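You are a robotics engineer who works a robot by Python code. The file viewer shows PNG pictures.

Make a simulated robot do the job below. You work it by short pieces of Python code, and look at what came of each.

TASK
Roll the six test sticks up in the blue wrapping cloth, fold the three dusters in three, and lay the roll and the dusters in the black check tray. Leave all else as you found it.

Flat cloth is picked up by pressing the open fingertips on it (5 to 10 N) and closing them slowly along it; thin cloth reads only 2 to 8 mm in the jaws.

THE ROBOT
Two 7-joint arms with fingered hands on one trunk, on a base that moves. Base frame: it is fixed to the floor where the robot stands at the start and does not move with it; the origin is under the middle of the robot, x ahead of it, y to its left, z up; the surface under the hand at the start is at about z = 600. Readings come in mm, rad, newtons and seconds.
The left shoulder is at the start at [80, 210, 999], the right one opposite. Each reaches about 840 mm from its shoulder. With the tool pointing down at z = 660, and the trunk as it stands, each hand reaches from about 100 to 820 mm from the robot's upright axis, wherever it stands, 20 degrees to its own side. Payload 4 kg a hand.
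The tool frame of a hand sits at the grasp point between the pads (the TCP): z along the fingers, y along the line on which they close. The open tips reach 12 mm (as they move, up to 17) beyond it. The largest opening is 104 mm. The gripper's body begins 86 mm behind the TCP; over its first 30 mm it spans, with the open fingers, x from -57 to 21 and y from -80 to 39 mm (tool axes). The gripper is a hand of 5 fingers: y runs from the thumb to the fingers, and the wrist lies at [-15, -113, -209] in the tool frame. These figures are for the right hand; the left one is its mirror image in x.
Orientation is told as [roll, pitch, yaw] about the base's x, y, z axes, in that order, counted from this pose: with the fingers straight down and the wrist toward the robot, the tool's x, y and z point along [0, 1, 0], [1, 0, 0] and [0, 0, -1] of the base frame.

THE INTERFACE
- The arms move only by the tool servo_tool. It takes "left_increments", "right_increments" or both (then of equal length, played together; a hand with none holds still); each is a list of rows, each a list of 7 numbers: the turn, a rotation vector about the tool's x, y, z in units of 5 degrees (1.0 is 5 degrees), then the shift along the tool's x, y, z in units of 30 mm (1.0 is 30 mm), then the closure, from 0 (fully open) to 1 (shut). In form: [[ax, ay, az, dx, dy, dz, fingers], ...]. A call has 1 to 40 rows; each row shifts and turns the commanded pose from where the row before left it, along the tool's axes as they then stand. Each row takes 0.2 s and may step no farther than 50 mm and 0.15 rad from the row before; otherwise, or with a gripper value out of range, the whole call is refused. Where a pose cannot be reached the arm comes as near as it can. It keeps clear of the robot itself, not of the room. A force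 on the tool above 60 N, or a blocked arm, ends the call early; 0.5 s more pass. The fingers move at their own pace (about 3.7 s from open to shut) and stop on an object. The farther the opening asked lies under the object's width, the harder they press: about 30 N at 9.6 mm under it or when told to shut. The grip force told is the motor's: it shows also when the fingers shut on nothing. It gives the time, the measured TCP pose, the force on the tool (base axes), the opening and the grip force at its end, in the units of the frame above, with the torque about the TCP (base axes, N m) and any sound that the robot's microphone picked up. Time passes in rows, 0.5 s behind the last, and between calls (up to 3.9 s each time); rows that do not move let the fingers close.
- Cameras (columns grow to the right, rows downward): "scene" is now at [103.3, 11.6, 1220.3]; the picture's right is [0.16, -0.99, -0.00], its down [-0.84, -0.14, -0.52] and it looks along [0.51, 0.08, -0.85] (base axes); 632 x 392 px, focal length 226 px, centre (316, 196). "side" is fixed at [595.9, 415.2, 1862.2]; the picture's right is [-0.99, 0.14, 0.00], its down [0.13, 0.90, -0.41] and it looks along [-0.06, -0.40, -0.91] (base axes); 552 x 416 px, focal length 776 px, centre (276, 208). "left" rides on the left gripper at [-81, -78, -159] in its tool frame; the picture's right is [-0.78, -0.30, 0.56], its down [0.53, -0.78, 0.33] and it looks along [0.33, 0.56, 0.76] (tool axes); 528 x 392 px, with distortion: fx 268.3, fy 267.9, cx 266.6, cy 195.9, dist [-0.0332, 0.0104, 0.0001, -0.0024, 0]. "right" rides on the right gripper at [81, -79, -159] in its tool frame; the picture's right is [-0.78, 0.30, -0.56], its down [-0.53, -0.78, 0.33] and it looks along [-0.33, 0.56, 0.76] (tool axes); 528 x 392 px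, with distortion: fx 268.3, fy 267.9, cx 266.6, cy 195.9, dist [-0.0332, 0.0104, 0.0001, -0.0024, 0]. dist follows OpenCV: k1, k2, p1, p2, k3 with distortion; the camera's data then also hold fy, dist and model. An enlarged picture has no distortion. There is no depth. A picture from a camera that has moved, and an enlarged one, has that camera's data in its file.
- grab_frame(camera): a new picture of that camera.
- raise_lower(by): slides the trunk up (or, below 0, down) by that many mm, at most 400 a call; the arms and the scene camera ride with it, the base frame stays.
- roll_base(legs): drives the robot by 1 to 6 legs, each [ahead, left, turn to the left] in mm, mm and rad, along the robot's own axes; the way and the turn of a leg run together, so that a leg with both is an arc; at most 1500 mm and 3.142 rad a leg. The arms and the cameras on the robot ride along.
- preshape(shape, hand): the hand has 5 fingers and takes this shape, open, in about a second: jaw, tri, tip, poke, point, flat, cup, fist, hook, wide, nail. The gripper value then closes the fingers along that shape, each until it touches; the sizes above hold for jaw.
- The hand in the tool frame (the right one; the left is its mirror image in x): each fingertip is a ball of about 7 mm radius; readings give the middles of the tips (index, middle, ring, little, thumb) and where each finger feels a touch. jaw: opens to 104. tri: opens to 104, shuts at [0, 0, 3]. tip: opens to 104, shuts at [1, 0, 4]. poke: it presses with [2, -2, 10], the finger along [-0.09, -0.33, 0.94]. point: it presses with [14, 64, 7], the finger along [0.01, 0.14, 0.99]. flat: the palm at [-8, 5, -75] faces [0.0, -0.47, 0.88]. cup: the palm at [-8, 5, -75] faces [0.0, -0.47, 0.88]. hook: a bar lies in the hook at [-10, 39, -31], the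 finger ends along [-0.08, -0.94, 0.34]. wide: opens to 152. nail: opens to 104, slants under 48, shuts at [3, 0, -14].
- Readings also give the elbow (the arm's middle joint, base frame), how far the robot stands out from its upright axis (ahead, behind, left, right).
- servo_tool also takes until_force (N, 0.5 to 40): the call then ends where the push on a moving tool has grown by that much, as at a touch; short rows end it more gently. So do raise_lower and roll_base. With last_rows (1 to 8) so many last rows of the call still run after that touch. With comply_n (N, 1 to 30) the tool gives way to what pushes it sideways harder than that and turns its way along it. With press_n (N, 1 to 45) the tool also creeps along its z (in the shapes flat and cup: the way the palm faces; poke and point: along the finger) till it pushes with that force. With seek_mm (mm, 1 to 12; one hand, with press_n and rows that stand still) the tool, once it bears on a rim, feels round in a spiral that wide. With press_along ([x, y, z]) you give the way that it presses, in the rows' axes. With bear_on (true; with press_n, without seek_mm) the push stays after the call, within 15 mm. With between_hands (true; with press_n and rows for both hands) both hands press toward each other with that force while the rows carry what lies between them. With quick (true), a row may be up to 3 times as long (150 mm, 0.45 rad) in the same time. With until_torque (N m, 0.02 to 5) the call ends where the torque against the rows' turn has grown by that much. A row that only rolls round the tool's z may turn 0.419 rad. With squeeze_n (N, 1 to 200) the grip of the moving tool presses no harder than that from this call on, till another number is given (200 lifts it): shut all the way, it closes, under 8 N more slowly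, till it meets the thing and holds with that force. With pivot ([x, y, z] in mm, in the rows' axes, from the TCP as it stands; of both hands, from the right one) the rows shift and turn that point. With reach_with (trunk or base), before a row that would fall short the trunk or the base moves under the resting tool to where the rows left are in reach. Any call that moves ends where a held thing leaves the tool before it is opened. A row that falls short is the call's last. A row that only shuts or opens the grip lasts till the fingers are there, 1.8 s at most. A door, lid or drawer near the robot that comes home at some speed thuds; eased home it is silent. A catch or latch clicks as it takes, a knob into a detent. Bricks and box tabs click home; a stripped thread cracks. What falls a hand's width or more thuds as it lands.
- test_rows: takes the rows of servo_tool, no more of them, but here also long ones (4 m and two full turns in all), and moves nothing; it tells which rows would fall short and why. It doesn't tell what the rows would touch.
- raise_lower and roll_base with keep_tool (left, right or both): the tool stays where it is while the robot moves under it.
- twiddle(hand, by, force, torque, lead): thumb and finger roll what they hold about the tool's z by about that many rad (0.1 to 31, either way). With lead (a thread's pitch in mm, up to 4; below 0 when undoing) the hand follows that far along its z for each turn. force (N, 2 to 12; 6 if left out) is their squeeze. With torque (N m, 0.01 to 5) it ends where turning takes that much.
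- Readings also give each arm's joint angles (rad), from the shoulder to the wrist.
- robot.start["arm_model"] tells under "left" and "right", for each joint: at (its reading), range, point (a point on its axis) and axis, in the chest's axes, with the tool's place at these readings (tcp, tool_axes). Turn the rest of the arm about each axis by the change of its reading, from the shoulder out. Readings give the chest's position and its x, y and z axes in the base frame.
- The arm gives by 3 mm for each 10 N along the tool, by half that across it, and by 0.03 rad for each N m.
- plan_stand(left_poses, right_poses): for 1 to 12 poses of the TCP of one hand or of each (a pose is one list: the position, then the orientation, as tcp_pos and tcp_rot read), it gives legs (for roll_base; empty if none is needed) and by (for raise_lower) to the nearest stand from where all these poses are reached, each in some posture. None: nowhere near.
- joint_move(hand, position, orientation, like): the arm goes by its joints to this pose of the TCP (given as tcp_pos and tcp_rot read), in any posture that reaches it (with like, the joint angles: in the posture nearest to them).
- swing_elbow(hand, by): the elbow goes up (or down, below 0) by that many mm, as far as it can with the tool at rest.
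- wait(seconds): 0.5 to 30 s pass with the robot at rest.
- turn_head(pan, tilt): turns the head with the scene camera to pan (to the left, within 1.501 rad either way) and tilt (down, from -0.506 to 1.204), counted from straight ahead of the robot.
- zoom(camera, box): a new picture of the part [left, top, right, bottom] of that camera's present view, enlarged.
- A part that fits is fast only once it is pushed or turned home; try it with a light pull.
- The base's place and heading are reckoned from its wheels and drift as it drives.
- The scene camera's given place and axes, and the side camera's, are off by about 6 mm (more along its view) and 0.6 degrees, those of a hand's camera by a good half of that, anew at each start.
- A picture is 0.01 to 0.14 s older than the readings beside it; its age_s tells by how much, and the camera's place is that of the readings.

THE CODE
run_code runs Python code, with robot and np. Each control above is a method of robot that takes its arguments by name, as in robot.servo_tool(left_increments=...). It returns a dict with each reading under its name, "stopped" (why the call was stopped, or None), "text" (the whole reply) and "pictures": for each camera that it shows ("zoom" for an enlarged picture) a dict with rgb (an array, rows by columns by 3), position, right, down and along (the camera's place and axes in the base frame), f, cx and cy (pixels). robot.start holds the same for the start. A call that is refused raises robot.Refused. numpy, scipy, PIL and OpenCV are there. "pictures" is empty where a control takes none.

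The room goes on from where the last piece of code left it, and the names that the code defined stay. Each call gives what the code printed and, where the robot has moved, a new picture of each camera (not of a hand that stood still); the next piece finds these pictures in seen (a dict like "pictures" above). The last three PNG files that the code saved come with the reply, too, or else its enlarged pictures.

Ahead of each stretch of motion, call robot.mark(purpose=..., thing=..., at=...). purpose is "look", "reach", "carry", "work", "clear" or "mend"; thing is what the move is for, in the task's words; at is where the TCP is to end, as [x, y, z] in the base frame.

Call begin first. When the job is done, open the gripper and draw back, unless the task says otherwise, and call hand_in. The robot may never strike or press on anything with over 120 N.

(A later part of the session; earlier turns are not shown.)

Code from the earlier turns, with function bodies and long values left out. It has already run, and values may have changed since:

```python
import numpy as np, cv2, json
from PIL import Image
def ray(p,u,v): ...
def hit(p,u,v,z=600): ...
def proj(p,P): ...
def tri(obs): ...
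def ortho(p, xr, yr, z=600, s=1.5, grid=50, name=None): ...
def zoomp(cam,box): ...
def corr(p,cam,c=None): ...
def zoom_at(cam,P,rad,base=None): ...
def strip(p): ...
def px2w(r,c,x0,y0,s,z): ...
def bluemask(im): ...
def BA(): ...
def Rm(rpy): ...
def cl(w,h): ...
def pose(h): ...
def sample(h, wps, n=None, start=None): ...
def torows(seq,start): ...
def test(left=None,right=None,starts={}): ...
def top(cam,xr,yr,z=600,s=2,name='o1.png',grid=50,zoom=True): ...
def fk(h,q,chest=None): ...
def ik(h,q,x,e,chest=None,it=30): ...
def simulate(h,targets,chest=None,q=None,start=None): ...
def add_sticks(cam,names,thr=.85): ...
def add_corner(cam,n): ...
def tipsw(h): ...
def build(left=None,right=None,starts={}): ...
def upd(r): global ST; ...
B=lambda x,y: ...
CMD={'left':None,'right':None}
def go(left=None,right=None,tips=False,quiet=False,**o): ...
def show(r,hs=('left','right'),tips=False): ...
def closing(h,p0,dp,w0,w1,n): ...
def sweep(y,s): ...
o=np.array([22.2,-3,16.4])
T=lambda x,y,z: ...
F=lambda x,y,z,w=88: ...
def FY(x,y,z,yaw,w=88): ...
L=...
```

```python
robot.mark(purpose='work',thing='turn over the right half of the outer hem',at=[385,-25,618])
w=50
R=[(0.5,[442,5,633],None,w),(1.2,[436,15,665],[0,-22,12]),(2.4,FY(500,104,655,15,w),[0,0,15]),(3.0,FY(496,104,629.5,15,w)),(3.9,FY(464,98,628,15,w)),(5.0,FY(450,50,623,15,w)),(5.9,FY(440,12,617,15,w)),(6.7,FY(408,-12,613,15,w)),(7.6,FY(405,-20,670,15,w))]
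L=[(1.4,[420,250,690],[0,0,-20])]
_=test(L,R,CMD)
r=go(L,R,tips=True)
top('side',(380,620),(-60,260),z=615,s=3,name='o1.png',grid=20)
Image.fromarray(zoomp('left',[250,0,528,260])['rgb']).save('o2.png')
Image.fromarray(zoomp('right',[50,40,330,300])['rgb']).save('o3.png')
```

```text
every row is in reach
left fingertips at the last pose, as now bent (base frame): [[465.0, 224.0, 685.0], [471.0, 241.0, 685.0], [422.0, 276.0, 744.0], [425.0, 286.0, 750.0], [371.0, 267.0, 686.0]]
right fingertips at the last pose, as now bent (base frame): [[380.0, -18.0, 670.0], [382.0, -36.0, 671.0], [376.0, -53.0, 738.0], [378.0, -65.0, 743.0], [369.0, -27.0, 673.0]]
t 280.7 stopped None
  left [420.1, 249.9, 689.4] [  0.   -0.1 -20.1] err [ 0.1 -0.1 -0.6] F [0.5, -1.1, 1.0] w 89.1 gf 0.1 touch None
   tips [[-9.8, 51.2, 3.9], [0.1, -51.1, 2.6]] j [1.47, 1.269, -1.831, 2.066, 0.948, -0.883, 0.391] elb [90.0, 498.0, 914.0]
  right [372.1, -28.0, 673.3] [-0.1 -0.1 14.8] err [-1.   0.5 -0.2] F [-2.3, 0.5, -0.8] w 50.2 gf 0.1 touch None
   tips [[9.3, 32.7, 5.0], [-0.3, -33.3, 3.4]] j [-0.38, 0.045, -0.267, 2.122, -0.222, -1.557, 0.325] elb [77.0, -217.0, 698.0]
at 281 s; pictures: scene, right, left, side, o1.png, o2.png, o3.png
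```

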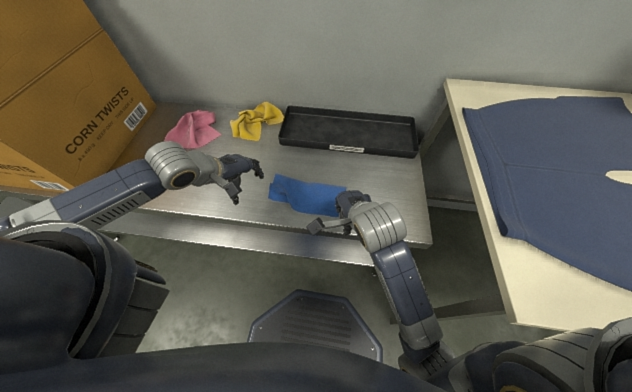

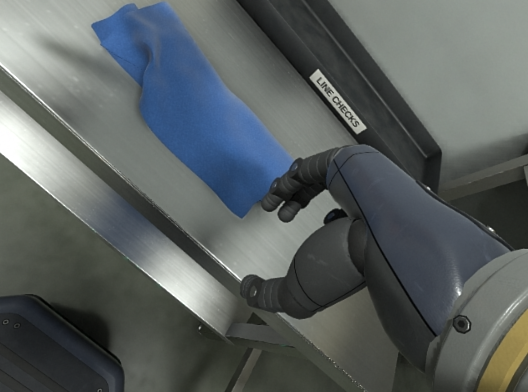

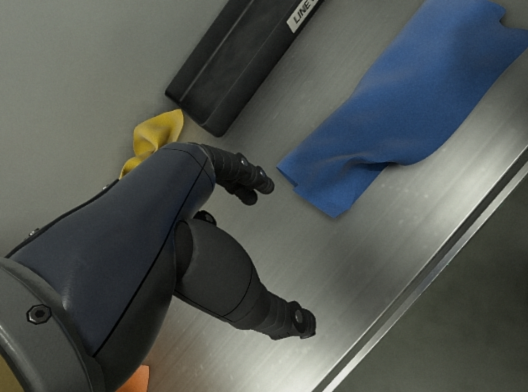

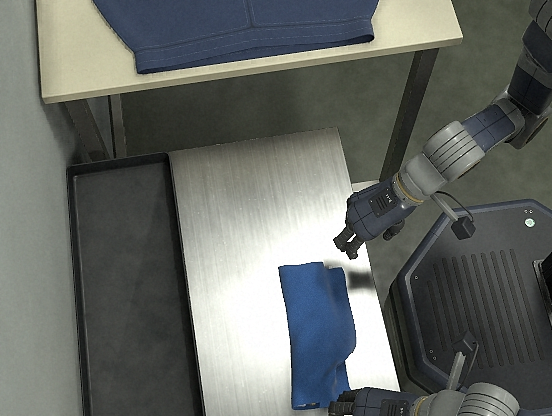

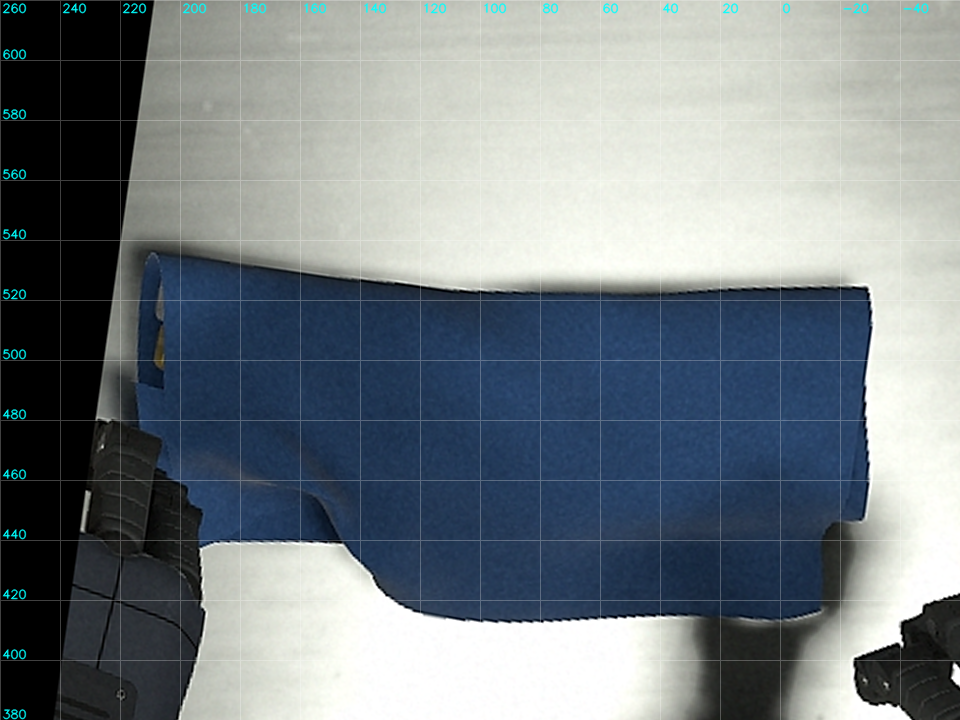

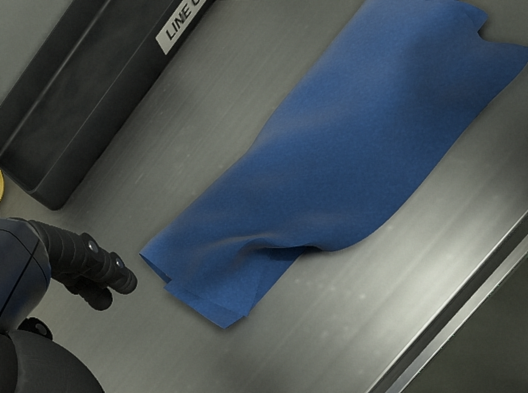

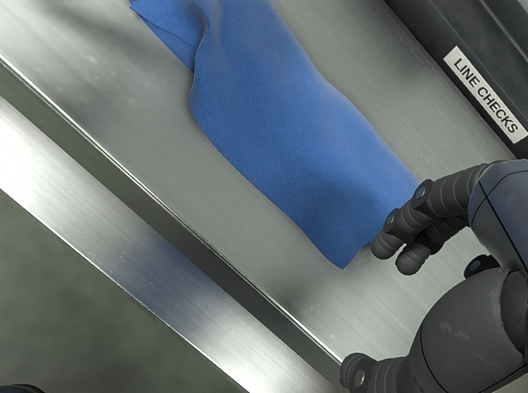

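```python
robot.mark(purpose='reach',thing='the roll',at=[491,20,615])
R=[(1.5,[486,15,668],[10,0,0],72),(2.6,[491,20,615])]
L=[(1.5,[497,186,668],[-10,0,-7],72),(2.6,[500,180,615])]
_=test(L,R,CMD)
r=go(L,R,tips=True)
print(tipsw('left').round(1)[[0,1,4]],tipsw('right').round(1)[[0,1,4]])
Image.fromarray(zoomp('left',[200,100,528,392])['rgb']).save('o2.png')
Image.fromarray(zoomp('right',[0,100,330,392])['rgb']).save('o3.png')
```

```text
every row is in reach
left fingertips at the last pose, as now bent (base frame): [[550.0, 164.0, 612.0], [552.0, 181.0, 609.0], [498.0, 214.0, 664.0], [498.0, 226.0, 668.0], [449.0, 185.0, 611.0]]
right fingertips at the last pose, as now bent (base frame): [[523.0, 30.0, 612.0], [523.0, 12.0, 609.0], [484.0, -14.0, 664.0], [483.0, -26.0, 669.0], [458.0, 21.0, 611.0]]
t 283.7 stopped None
  left [500.0, 179.9, 615.0] [-10.2   0.   -7.1] err [ 0.  -0.1  0. ] F [1.5, -0.4, 0.5] w 73.7 gf 0.0 touch None
   tips [[-9.2, 42.4, 3.5], [-0.2, -42.6, 2.8]] j [1.129, 0.986, -1.787, 1.717, 0.686, -0.852, 0.733] elb [170.0, 447.0, 837.0]
  right [490.4, 20.3, 614.1] [9.8 0.1 0. ] err [-0.6  0.3 -0.9] F [0.8, -0.5, 2.5] w 71.8 gf 0.1 touch [None, [-12.7, 42.5, 11.7], None, None, None]
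   tips [[8.3, 43.1, 4.0], [0.2, -44.2, 2.5]] j [-0.38, 0.295, -0.204, 1.599, -0.176, -1.264, 0.653] elb [145.0, -188.0, 706.0]
[[540.9 165.1 613.2]
 [543.8 182.5 609.8]
 [457.6 184.5 612.3]] [[533.5  29.2 611.5]
 [533.5  11.6 609.2]
 [446.2  20.9 611.8]]
at 284 s; pictures: scene, right, left, side, o2.png, o3.png
```

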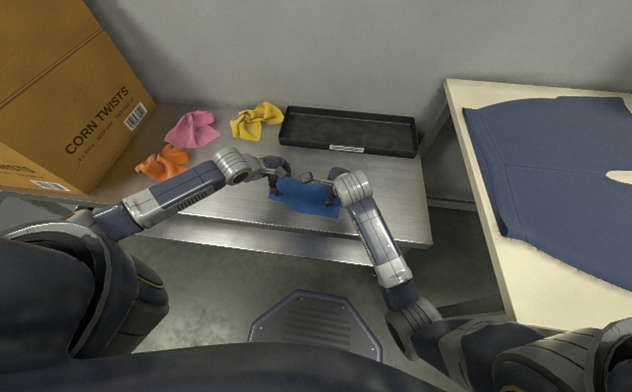

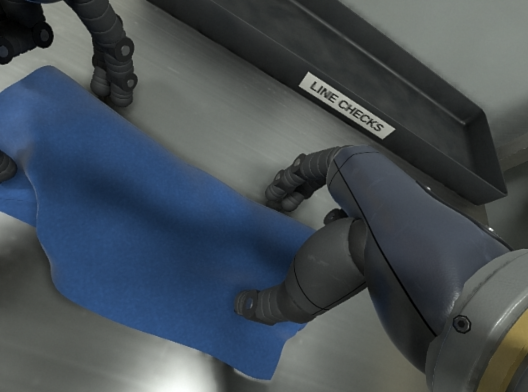

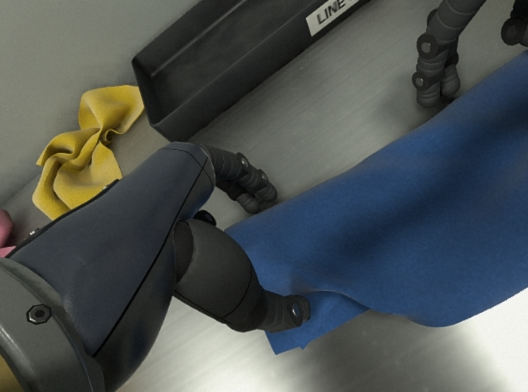

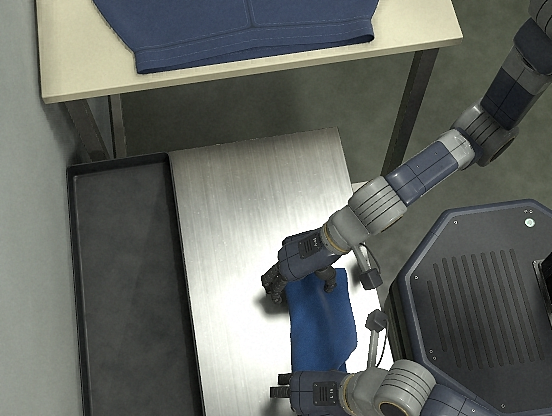

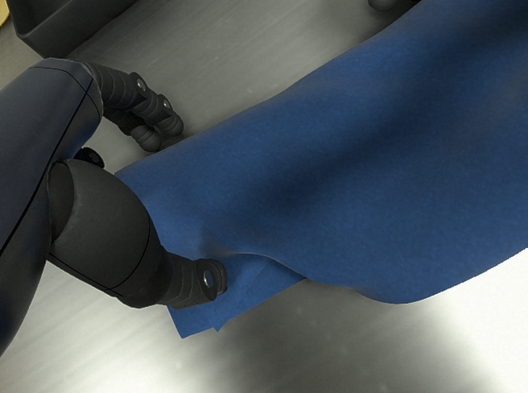

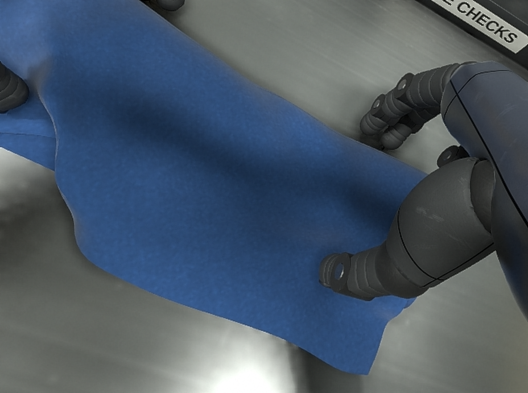

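```python
r=go(left=[(0.2,None,None,0)],right=[(0.2,None,None,0)],squeeze_n=16,tips=True)
print(r['left_fingertips'][1],r['right_fingertips'][1])
assert r['left_grip_width']>35 and r['right_grip_width']>35
robot.mark(purpose='work',thing='roll the roll onto its tail',at=[495,20,665])
r=go(left=[(0.6,[500,180,626]),(1.8,[496,180,665],[-10,-12,-1])],right=[(0.6,[491,20,626]),(1.8,[495,20,665],[10,-12,1])],tips=True)
Image.fromarray(zoomp('left',[200,100,528,392])['rgb']).save('o2.png')
Image.fromarray(zoomp('right',[0,100,330,392])['rgb']).save('o3.png')
top('side',(380,620),(-60,260),z=660,s=3,name='o1.png',grid=20)
```

```text
t 287.1 stopped None
  left [500.3, 180.8, 615.5] [-10.1   0.   -7.1] err [0.3 0.8 0.5] F [-2.8, 2.0, 1.7] w 25.9 gf 16.4 touch [[-8.4, 3.5, 2.5], [9.0, 6.7, 2.6], None, None, [-0.6, -26.8, 2.6]]
   tips [[-8.2, 9.2, 3.0], [0.2, -34.0, 3.1]] j [1.129, 0.988, -1.785, 1.717, 0.689, -0.853, 0.73] elb [170.0, 447.0, 837.0]
  right [490.4, 19.9, 614.8] [ 9.9  0.1 -0.1] err [-0.6 -0.1 -0.2] F [2.3, -2.0, 2.3] w 40.8 gf 16.1 touch [[8.4, 14.5, 5.0], [-8.0, 15.4, 4.1], None, None, None]
   tips [[8.1, 18.6, 4.3], [0.6, -40.6, 2.1]] j [-0.38, 0.297, -0.202, 1.6, -0.175, -1.267, 0.651] elb [146.0, -188.0, 706.0]
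[7.8, 11.0, 2.5] [-7.8, 19.9, 3.7]
Traceback (most recent call last):
  File "code70", line 4, in <module>
    assert r['left_grip_width']>35 and r['right_grip_width']>35
           ^^^^^^^^^^^^^^^^^^^^^^^^^^^^^^^^^^^^^^^^^^^^^^^^^^^^
AssertionError
at 287 s; pictures: scene, right, left, side
```

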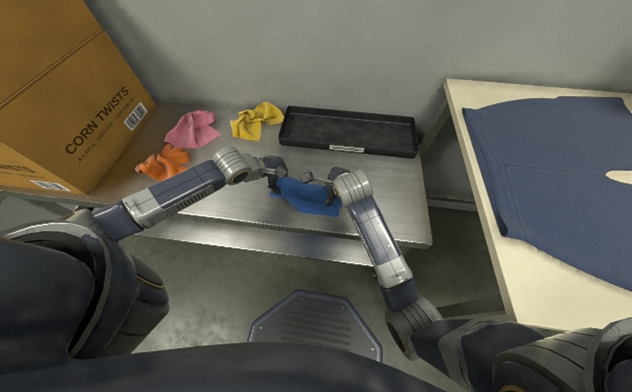

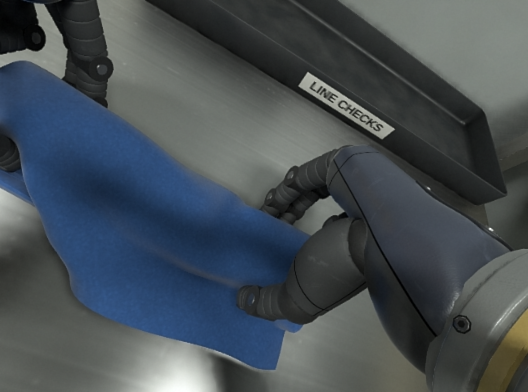

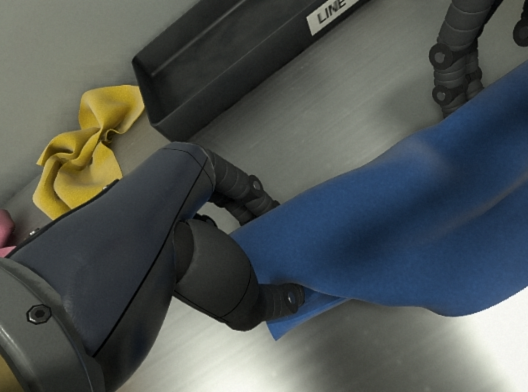

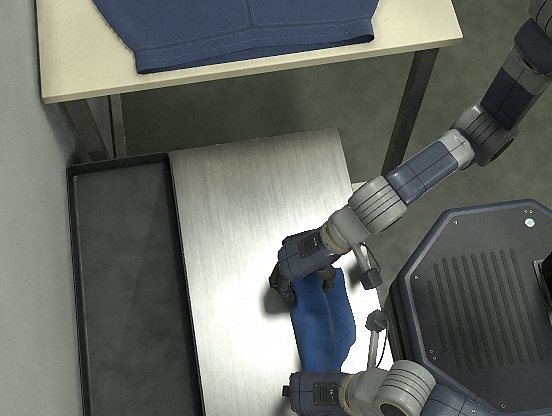

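```python
Image.fromarray(zoomp('side',[265,340,375,416])['rgb']).resize((1104,832),Image.LANCZOS).save('o1.png')
Image.fromarray(zoomp('scene',[255,160,350,225])['rgb']).resize((1264,784),Image.LANCZOS).save('o2.png')
Image.fromarray(zoomp('left',[215,170,375,350])['rgb']).resize((1056,784),Image.LANCZOS).save('o3.png')
```

```text
at 288 s; pictures: o1.png, o2.png, o3.png
```

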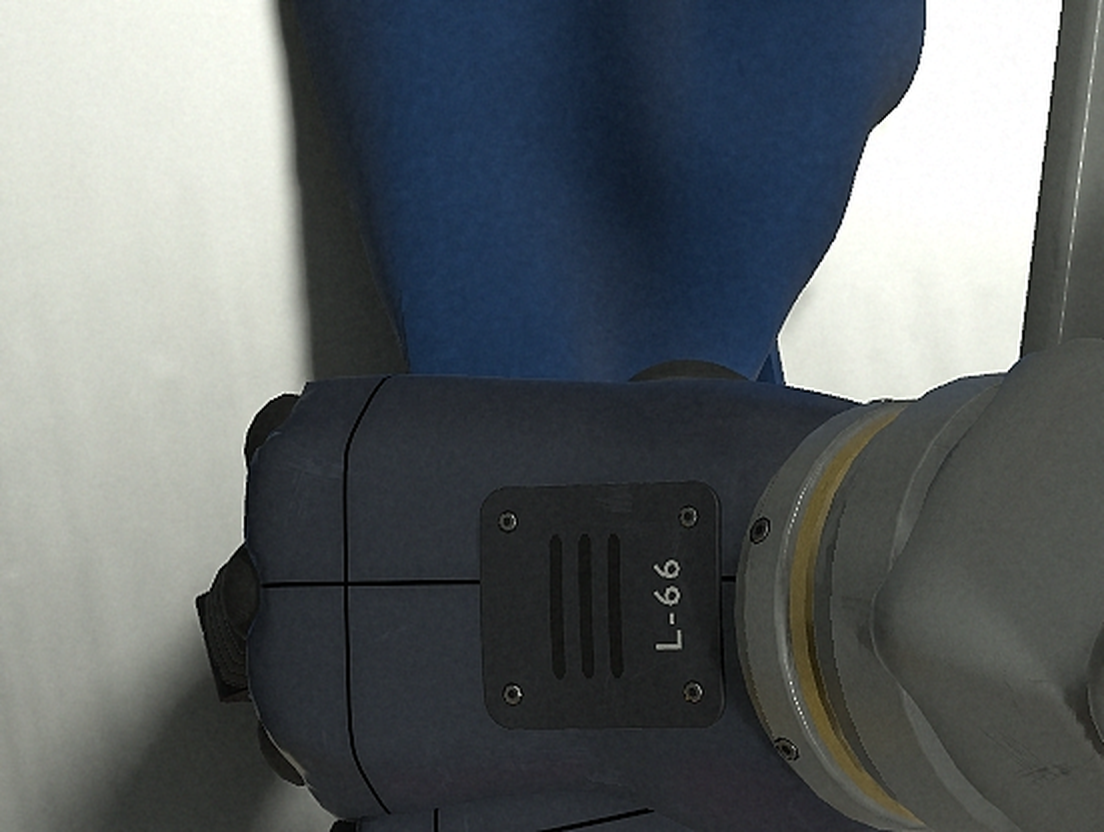

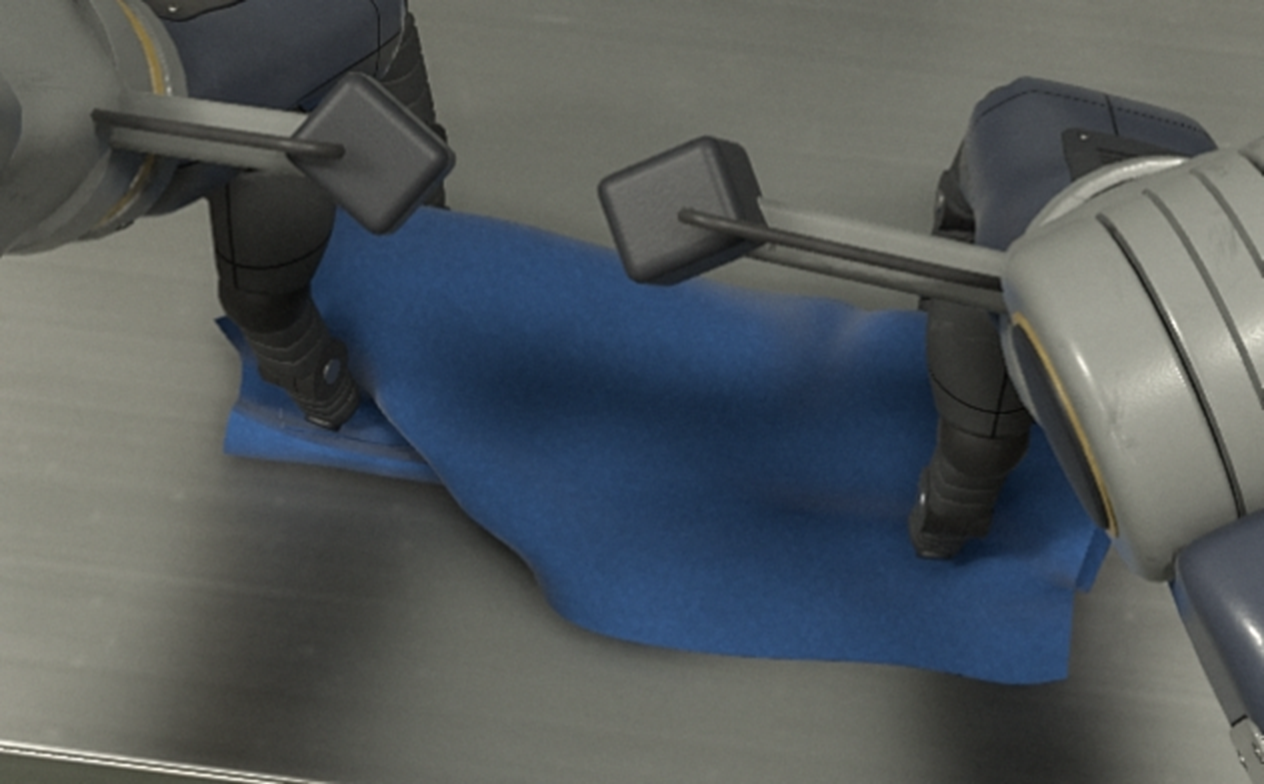

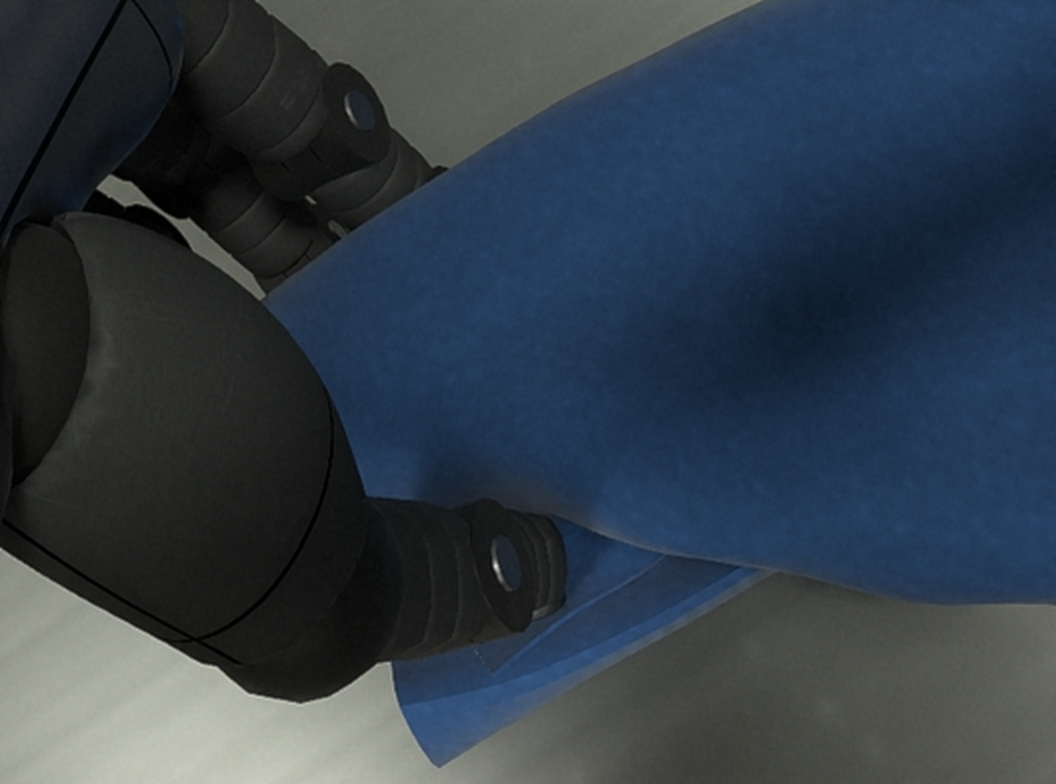

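```python
robot.mark(purpose='work',thing='roll the roll onto its tail',at=[500,20,668])
r=go(left=[(0.6,[500,180,626]),(2.0,[502,180,668],[-10,-12,-2])],right=[(0.6,[491,20,626]),(2.0,[500,20,668],[10,-12,1])],tips=True)
Image.fromarray(zoomp('left',[200,100,528,392])['rgb']).save('o2.png')
Image.fromarray(zoomp('right',[0,100,330,392])['rgb']).save('o3.png')
Image.fromarray(zoomp('scene',[255,145,360,225])['rgb']).resize((1264,784),Image.LANCZOS).save('o1.png')
```

```text
t 290.7 stopped None
  left [502.5, 180.3, 667.0] [-10.  -12.1  -2.1] err [ 0.5  0.3 -1. ] F [0.5, -1.0, -1.6] w 9.5 gf 11.3 touch [[-9.0, -1.3, 4.9], [10.5, 0.9, 7.1], None, None, [1.7, -32.2, 2.3]]
   tips [[-9.4, 4.3, 5.4], [2.8, -37.8, 2.6]] j [1.269, 0.899, -1.792, 1.918, 0.377, -0.871, 0.885] elb [132.0, 443.0, 815.0]
  right [500.0, 20.4, 667.3] [  9.6 -12.1   1. ] err [ 0.   0.4 -0.7] F [-0.7, -1.1, -2.0] w 35.6 gf 15.7 touch [[9.0, 12.9, 3.5], [-8.8, 13.4, 5.2], None, None, [-0.6, -34.6, 3.5]]
   tips [[9.1, 17.2, 3.6], [-0.6, -39.8, 3.5]] j [-0.391, 0.251, -0.234, 1.747, -0.304, -1.194, 0.658] elb [133.0, -193.0, 703.0]
at 291 s; pictures: scene, right, left, side, o2.png, o3.png, o1.png
```

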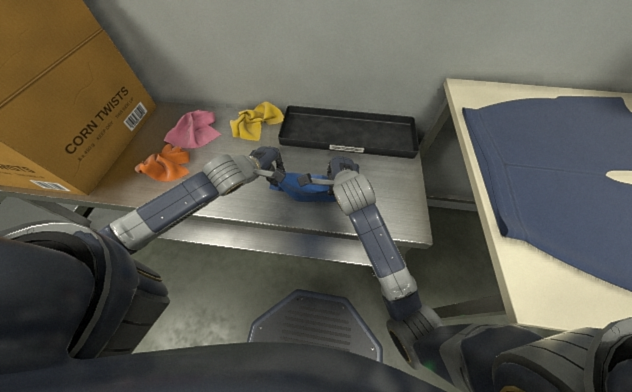

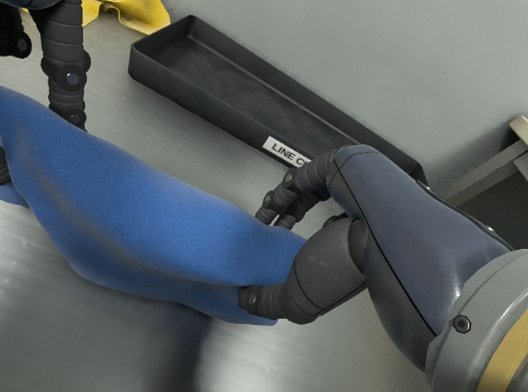

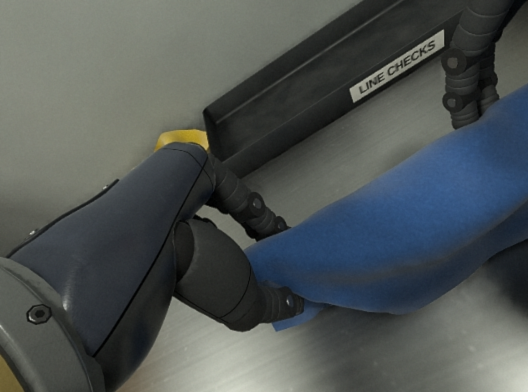

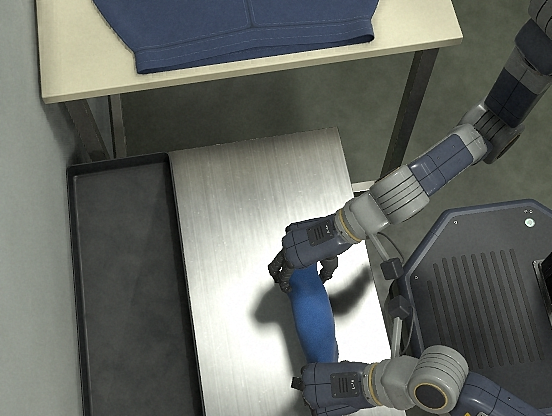

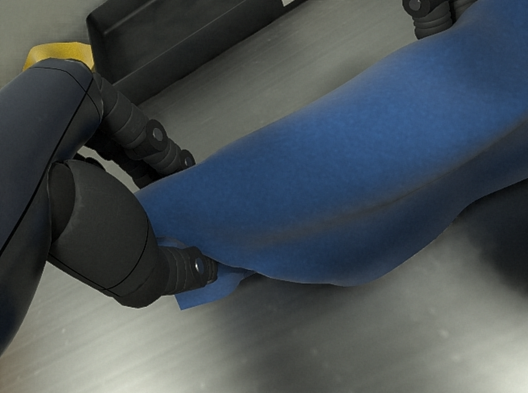

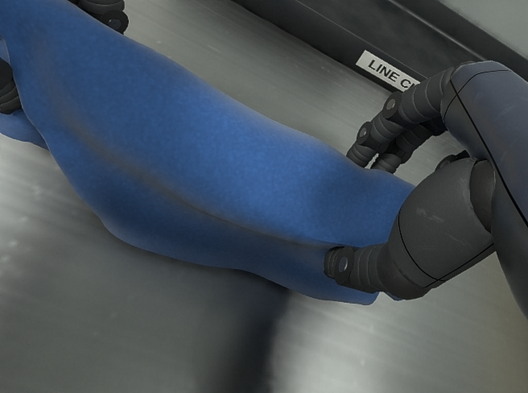

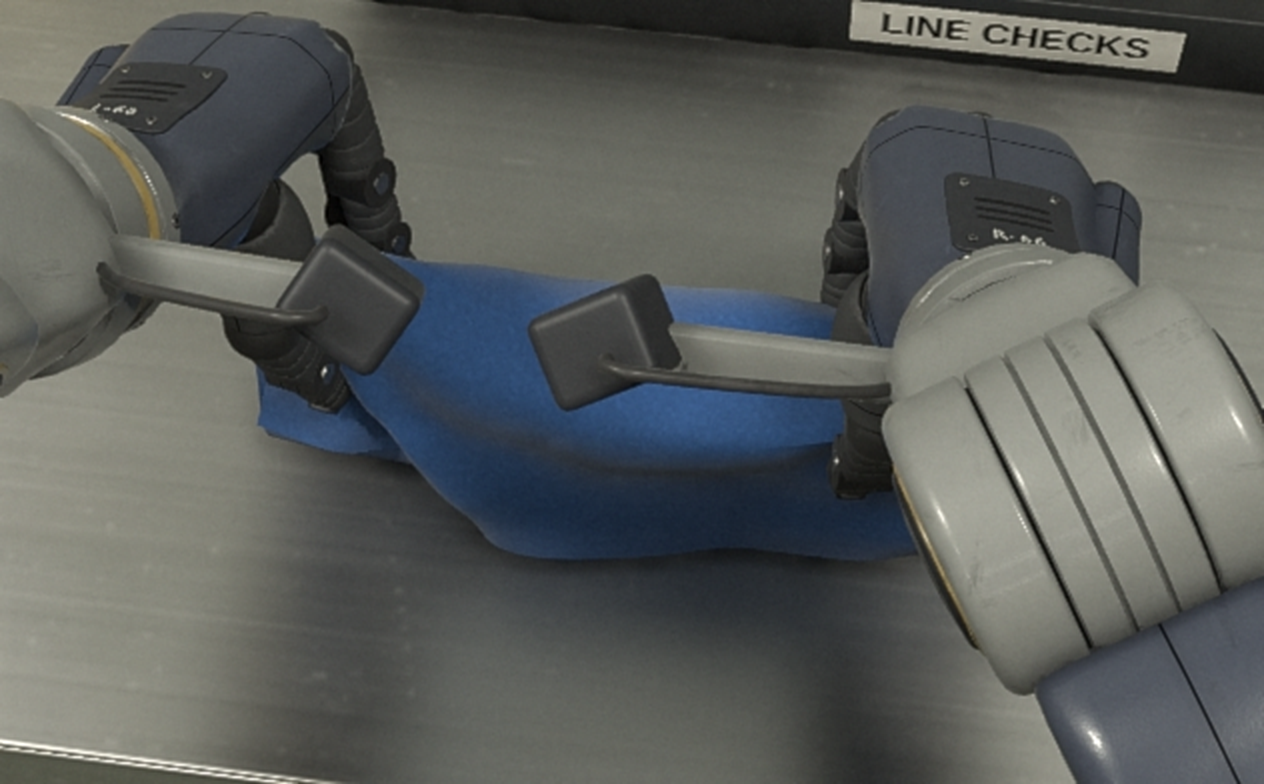

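```python
zl=corr(zoomp('left',[200,100,528,392]),'left');zr=corr(zoomp('right',[0,100,330,392]),'right');zs=corr(zoomp('scene',[255,145,360,225]),'scene')
print(tri([(zl,358,287),(zr,110,238),(zs,255,276)]))
print(tri([(zl,468,203),(zr,245,270),(zs,372,274)]))
print(tri([(zl,183,309),(zs,130,213)]))
print(hit(zr,368,304,625),hit(zr,368,304,615))
```

```text
(array([445.05933137, 122.82396247, 604.53636447]), [0.44011371890216444, 0.2022706910435437, 0.5647721052807841])
(array([462.04626698,  51.44607659, 596.32637051]), [0.4162907596868763, 2.309696103747084, 1.9509810788240398])
(array([460.08023016, 205.33552425, 634.70022866]), [0.44986375062604, 0.44986375062612644])
[460.74607062 -16.04835481 625.        ] [464.78280708 -20.7364701  615.        ]
at 296 s; pictures: 376_zoom.png, 377_zoom.png, 378_zoom.png
```

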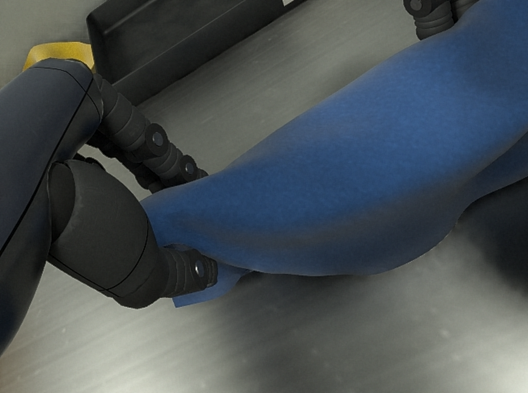

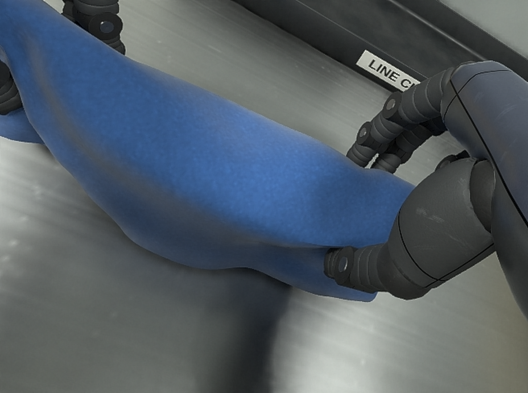

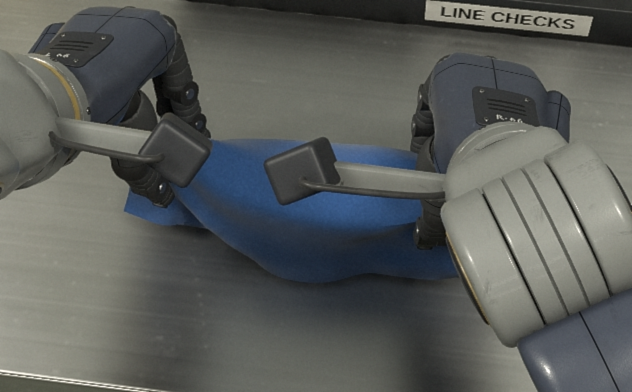

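```python
robot.mark(purpose='work',thing='roll the roll onto its tail',at=[490,-172,617])
def both(seq):
    L=[(t,[x+3,y+160,z],[-10,p,-1]) for t,x,y,z,p in seq];R=[(t,[x,y,z],[10,p,1]) for t,x,y,z,p in seq];return L,R
L,R=both([(0.5,506,5,680,-14),(2.2,566,-168,682,-22),(2.8,562,-172,668,-22),(3.8,530,-172,654,-18),(4.8,503,-172,634,-8),(5.6,490,-172,619,0)])
r=go(L,R,tips=True)
Image.fromarray(zoomp('left',[200,100,528,392])['rgb']).save('o2.png')
Image.fromarray(zoomp('right',[0,100,330,392])['rgb']).save('o3.png')
top('side',(380,620),(-260,80),z=620,s=3,name='o1.png',grid=20)
```

```text
t 301.8 stopped None
  left [493.2, -11.9, 618.8] [-10.1  -0.1  -0.9] err [ 0.2  0.1 -0.2] F [1.2, 1.9, -0.4] w 8.4 gf 16.0 touch [[-0.9, -0.6, 3.9], [10.0, -0.1, 6.5], None, None, [2.5, -32.7, 3.7]]
   tips [[-1.8, 3.9, 3.5], [2.6, -38.3, 4.2]] j [0.419, 0.695, -1.412, 1.616, 0.195, -1.251, 1.15] elb [245.0, 305.0, 767.0]
  right [489.2, -172.3, 619.5] [9.9 0.1 0.8] err [-0.8 -0.3  0.5] F [1.3, -2.6, 2.2] w 35.6 gf 16.0 touch [[9.3, 12.2, 3.9], [-9.4, 13.4, 4.6], None, None, [0.0, -34.9, 2.4]]
   tips [[9.1, 17.2, 3.6], [-0.2, -39.8, 3.1]] j [0.037, 0.14, 0.014, 1.792, 0.183, -1.292, 0.002] elb [102.0, -211.0, 699.0]
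at 303 s; pictures: scene, right, left, side, o2.png, o3.png, o1.png
```

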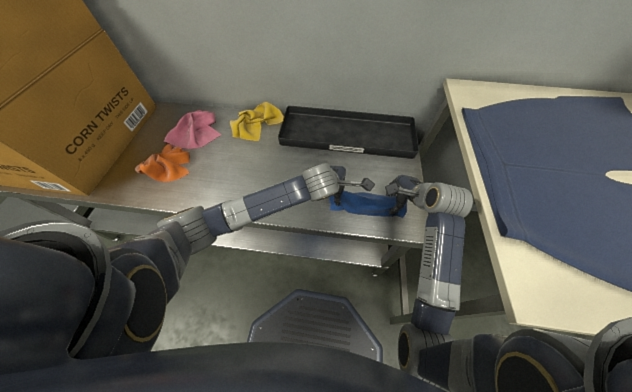

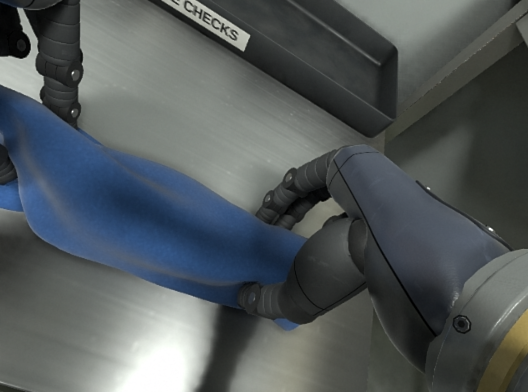

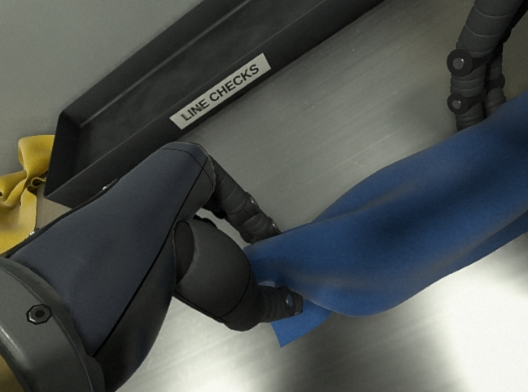

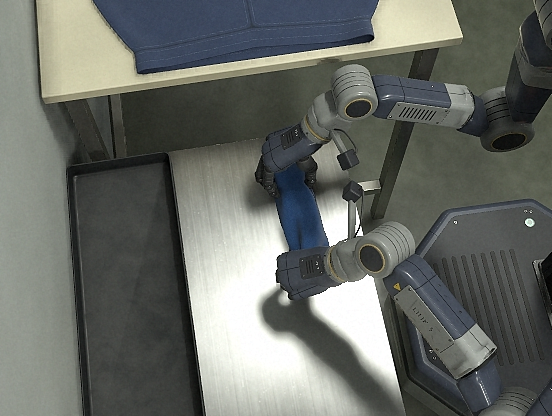

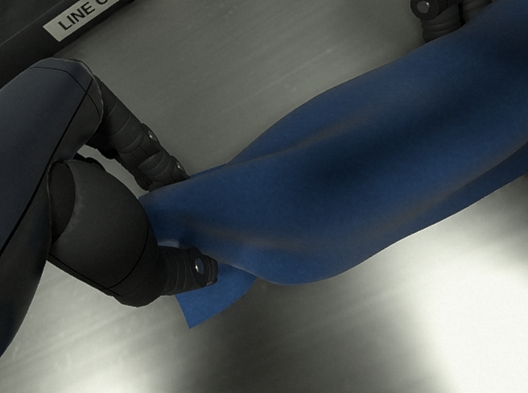

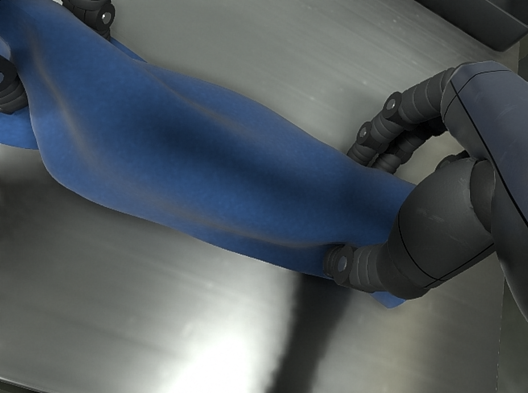

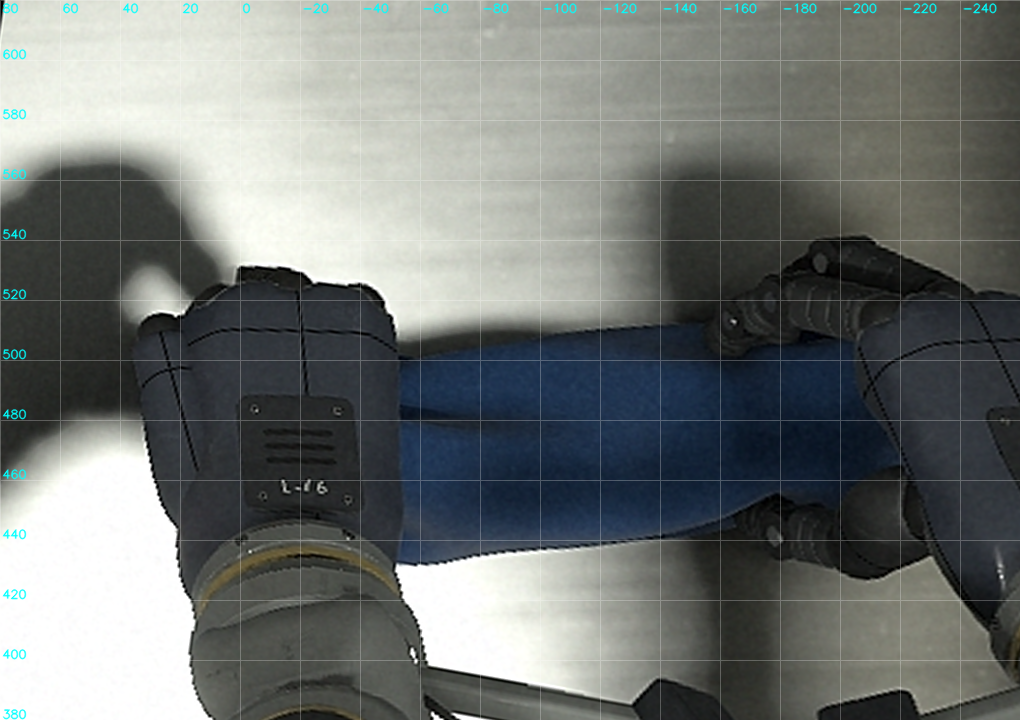

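```python
r=go(left=[(0.4,[493,-12,617])],right=[(0.4,[490,-172,617])])
robot.mark(purpose='clear',thing='the roll',at=[470,-150,720])
r=go(left=[(0.2,[493,-12,617.5],None,74)],right=[(0.2,[490,-172,617.5],None,80)])
r=go(left=[(0.8,[489,-8,665]),(2.4,[440,200,730],[0,0,-20])],right=[(0.8,[487,-171,665]),(2.4,[400,-120,740],[0,0,-10])],tips=True)
top('side',(380,600),(-260,80),z=615,s=3.2,name='o1.png',grid=20)
Image.fromarray(zoomp('side',[270,150,360,310])['rgb']).resize((1104,832),Image.LANCZOS).save('o2.png')
Image.fromarray(zoomp('scene',[310,170,430,240])['rgb']).resize((1264,784),Image.LANCZOS).save('o3.png')
```

```text
t 307.2 stopped None
  left [492.7, -12.2, 617.8] [-10.2  -0.2  -1. ] err [-0.3 -0.2  0.8] F [1.4, 0.8, 0.2] w 8.4 gf 16.4 touch [[-1.3, -1.1, 4.0], [9.3, 0.3, 6.0], None, None, [4.1, -32.4, 4.3]]
  right [489.4, -172.6, 618.6] [9.9 0.  0.9] err [-0.6 -0.6  1.6] F [1.0, -1.8, 2.8] w 35.6 gf 16.0 touch [[9.0, 13.3, 4.5], [-8.9, 13.0, 4.9], None, None, [0.1, -35.6, 2.7]]
t 308.6 stopped None
  left [493.2, -12.1, 616.9] [-10.1  -0.1  -0.9] err [ 0.2 -0.1 -0.6] F [0.4, -1.0, 0.8] w 74.8 gf 0.1 touch None
  right [489.7, -172.2, 617.2] [9.9 0.  0.9] err [-0.3 -0.2 -0.3] F [-1.5, -1.3, -0.3] w 80.7 gf 0.0 touch None
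t 311.5 stopped None
  left [439.7, 200.4, 730.0] [  0.   -0.2 -20.1] err [-0.3  0.4  0. ] F [0.6, -0.2, -0.7] w 74.8 gf 0.0 touch None
   tips [[-7.6, 43.6, 3.6], [-0.5, -45.0, 3.0]] j [1.244, 0.911, -1.449, 2.091, 0.808, -1.351, 0.319] elb [137.0, 440.0, 814.0]
  right [400.1, -119.0, 740.1] [  0.1   0.  -10.1] err [0.1 1.  0.1] F [-0.3, 0.1, -1.7] w 80.7 gf 0.0 touch None
   tips [[8.6, 47.2, 4.4], [0.3, -47.7, 3.1]] j [-0.237, 0.248, -0.216, 2.222, -0.333, -1.906, 0.44] elb [134.0, -201.0, 704.0]
at 312 s; pictures: scene, right, left, side, o1.png, o2.png, o3.png
```

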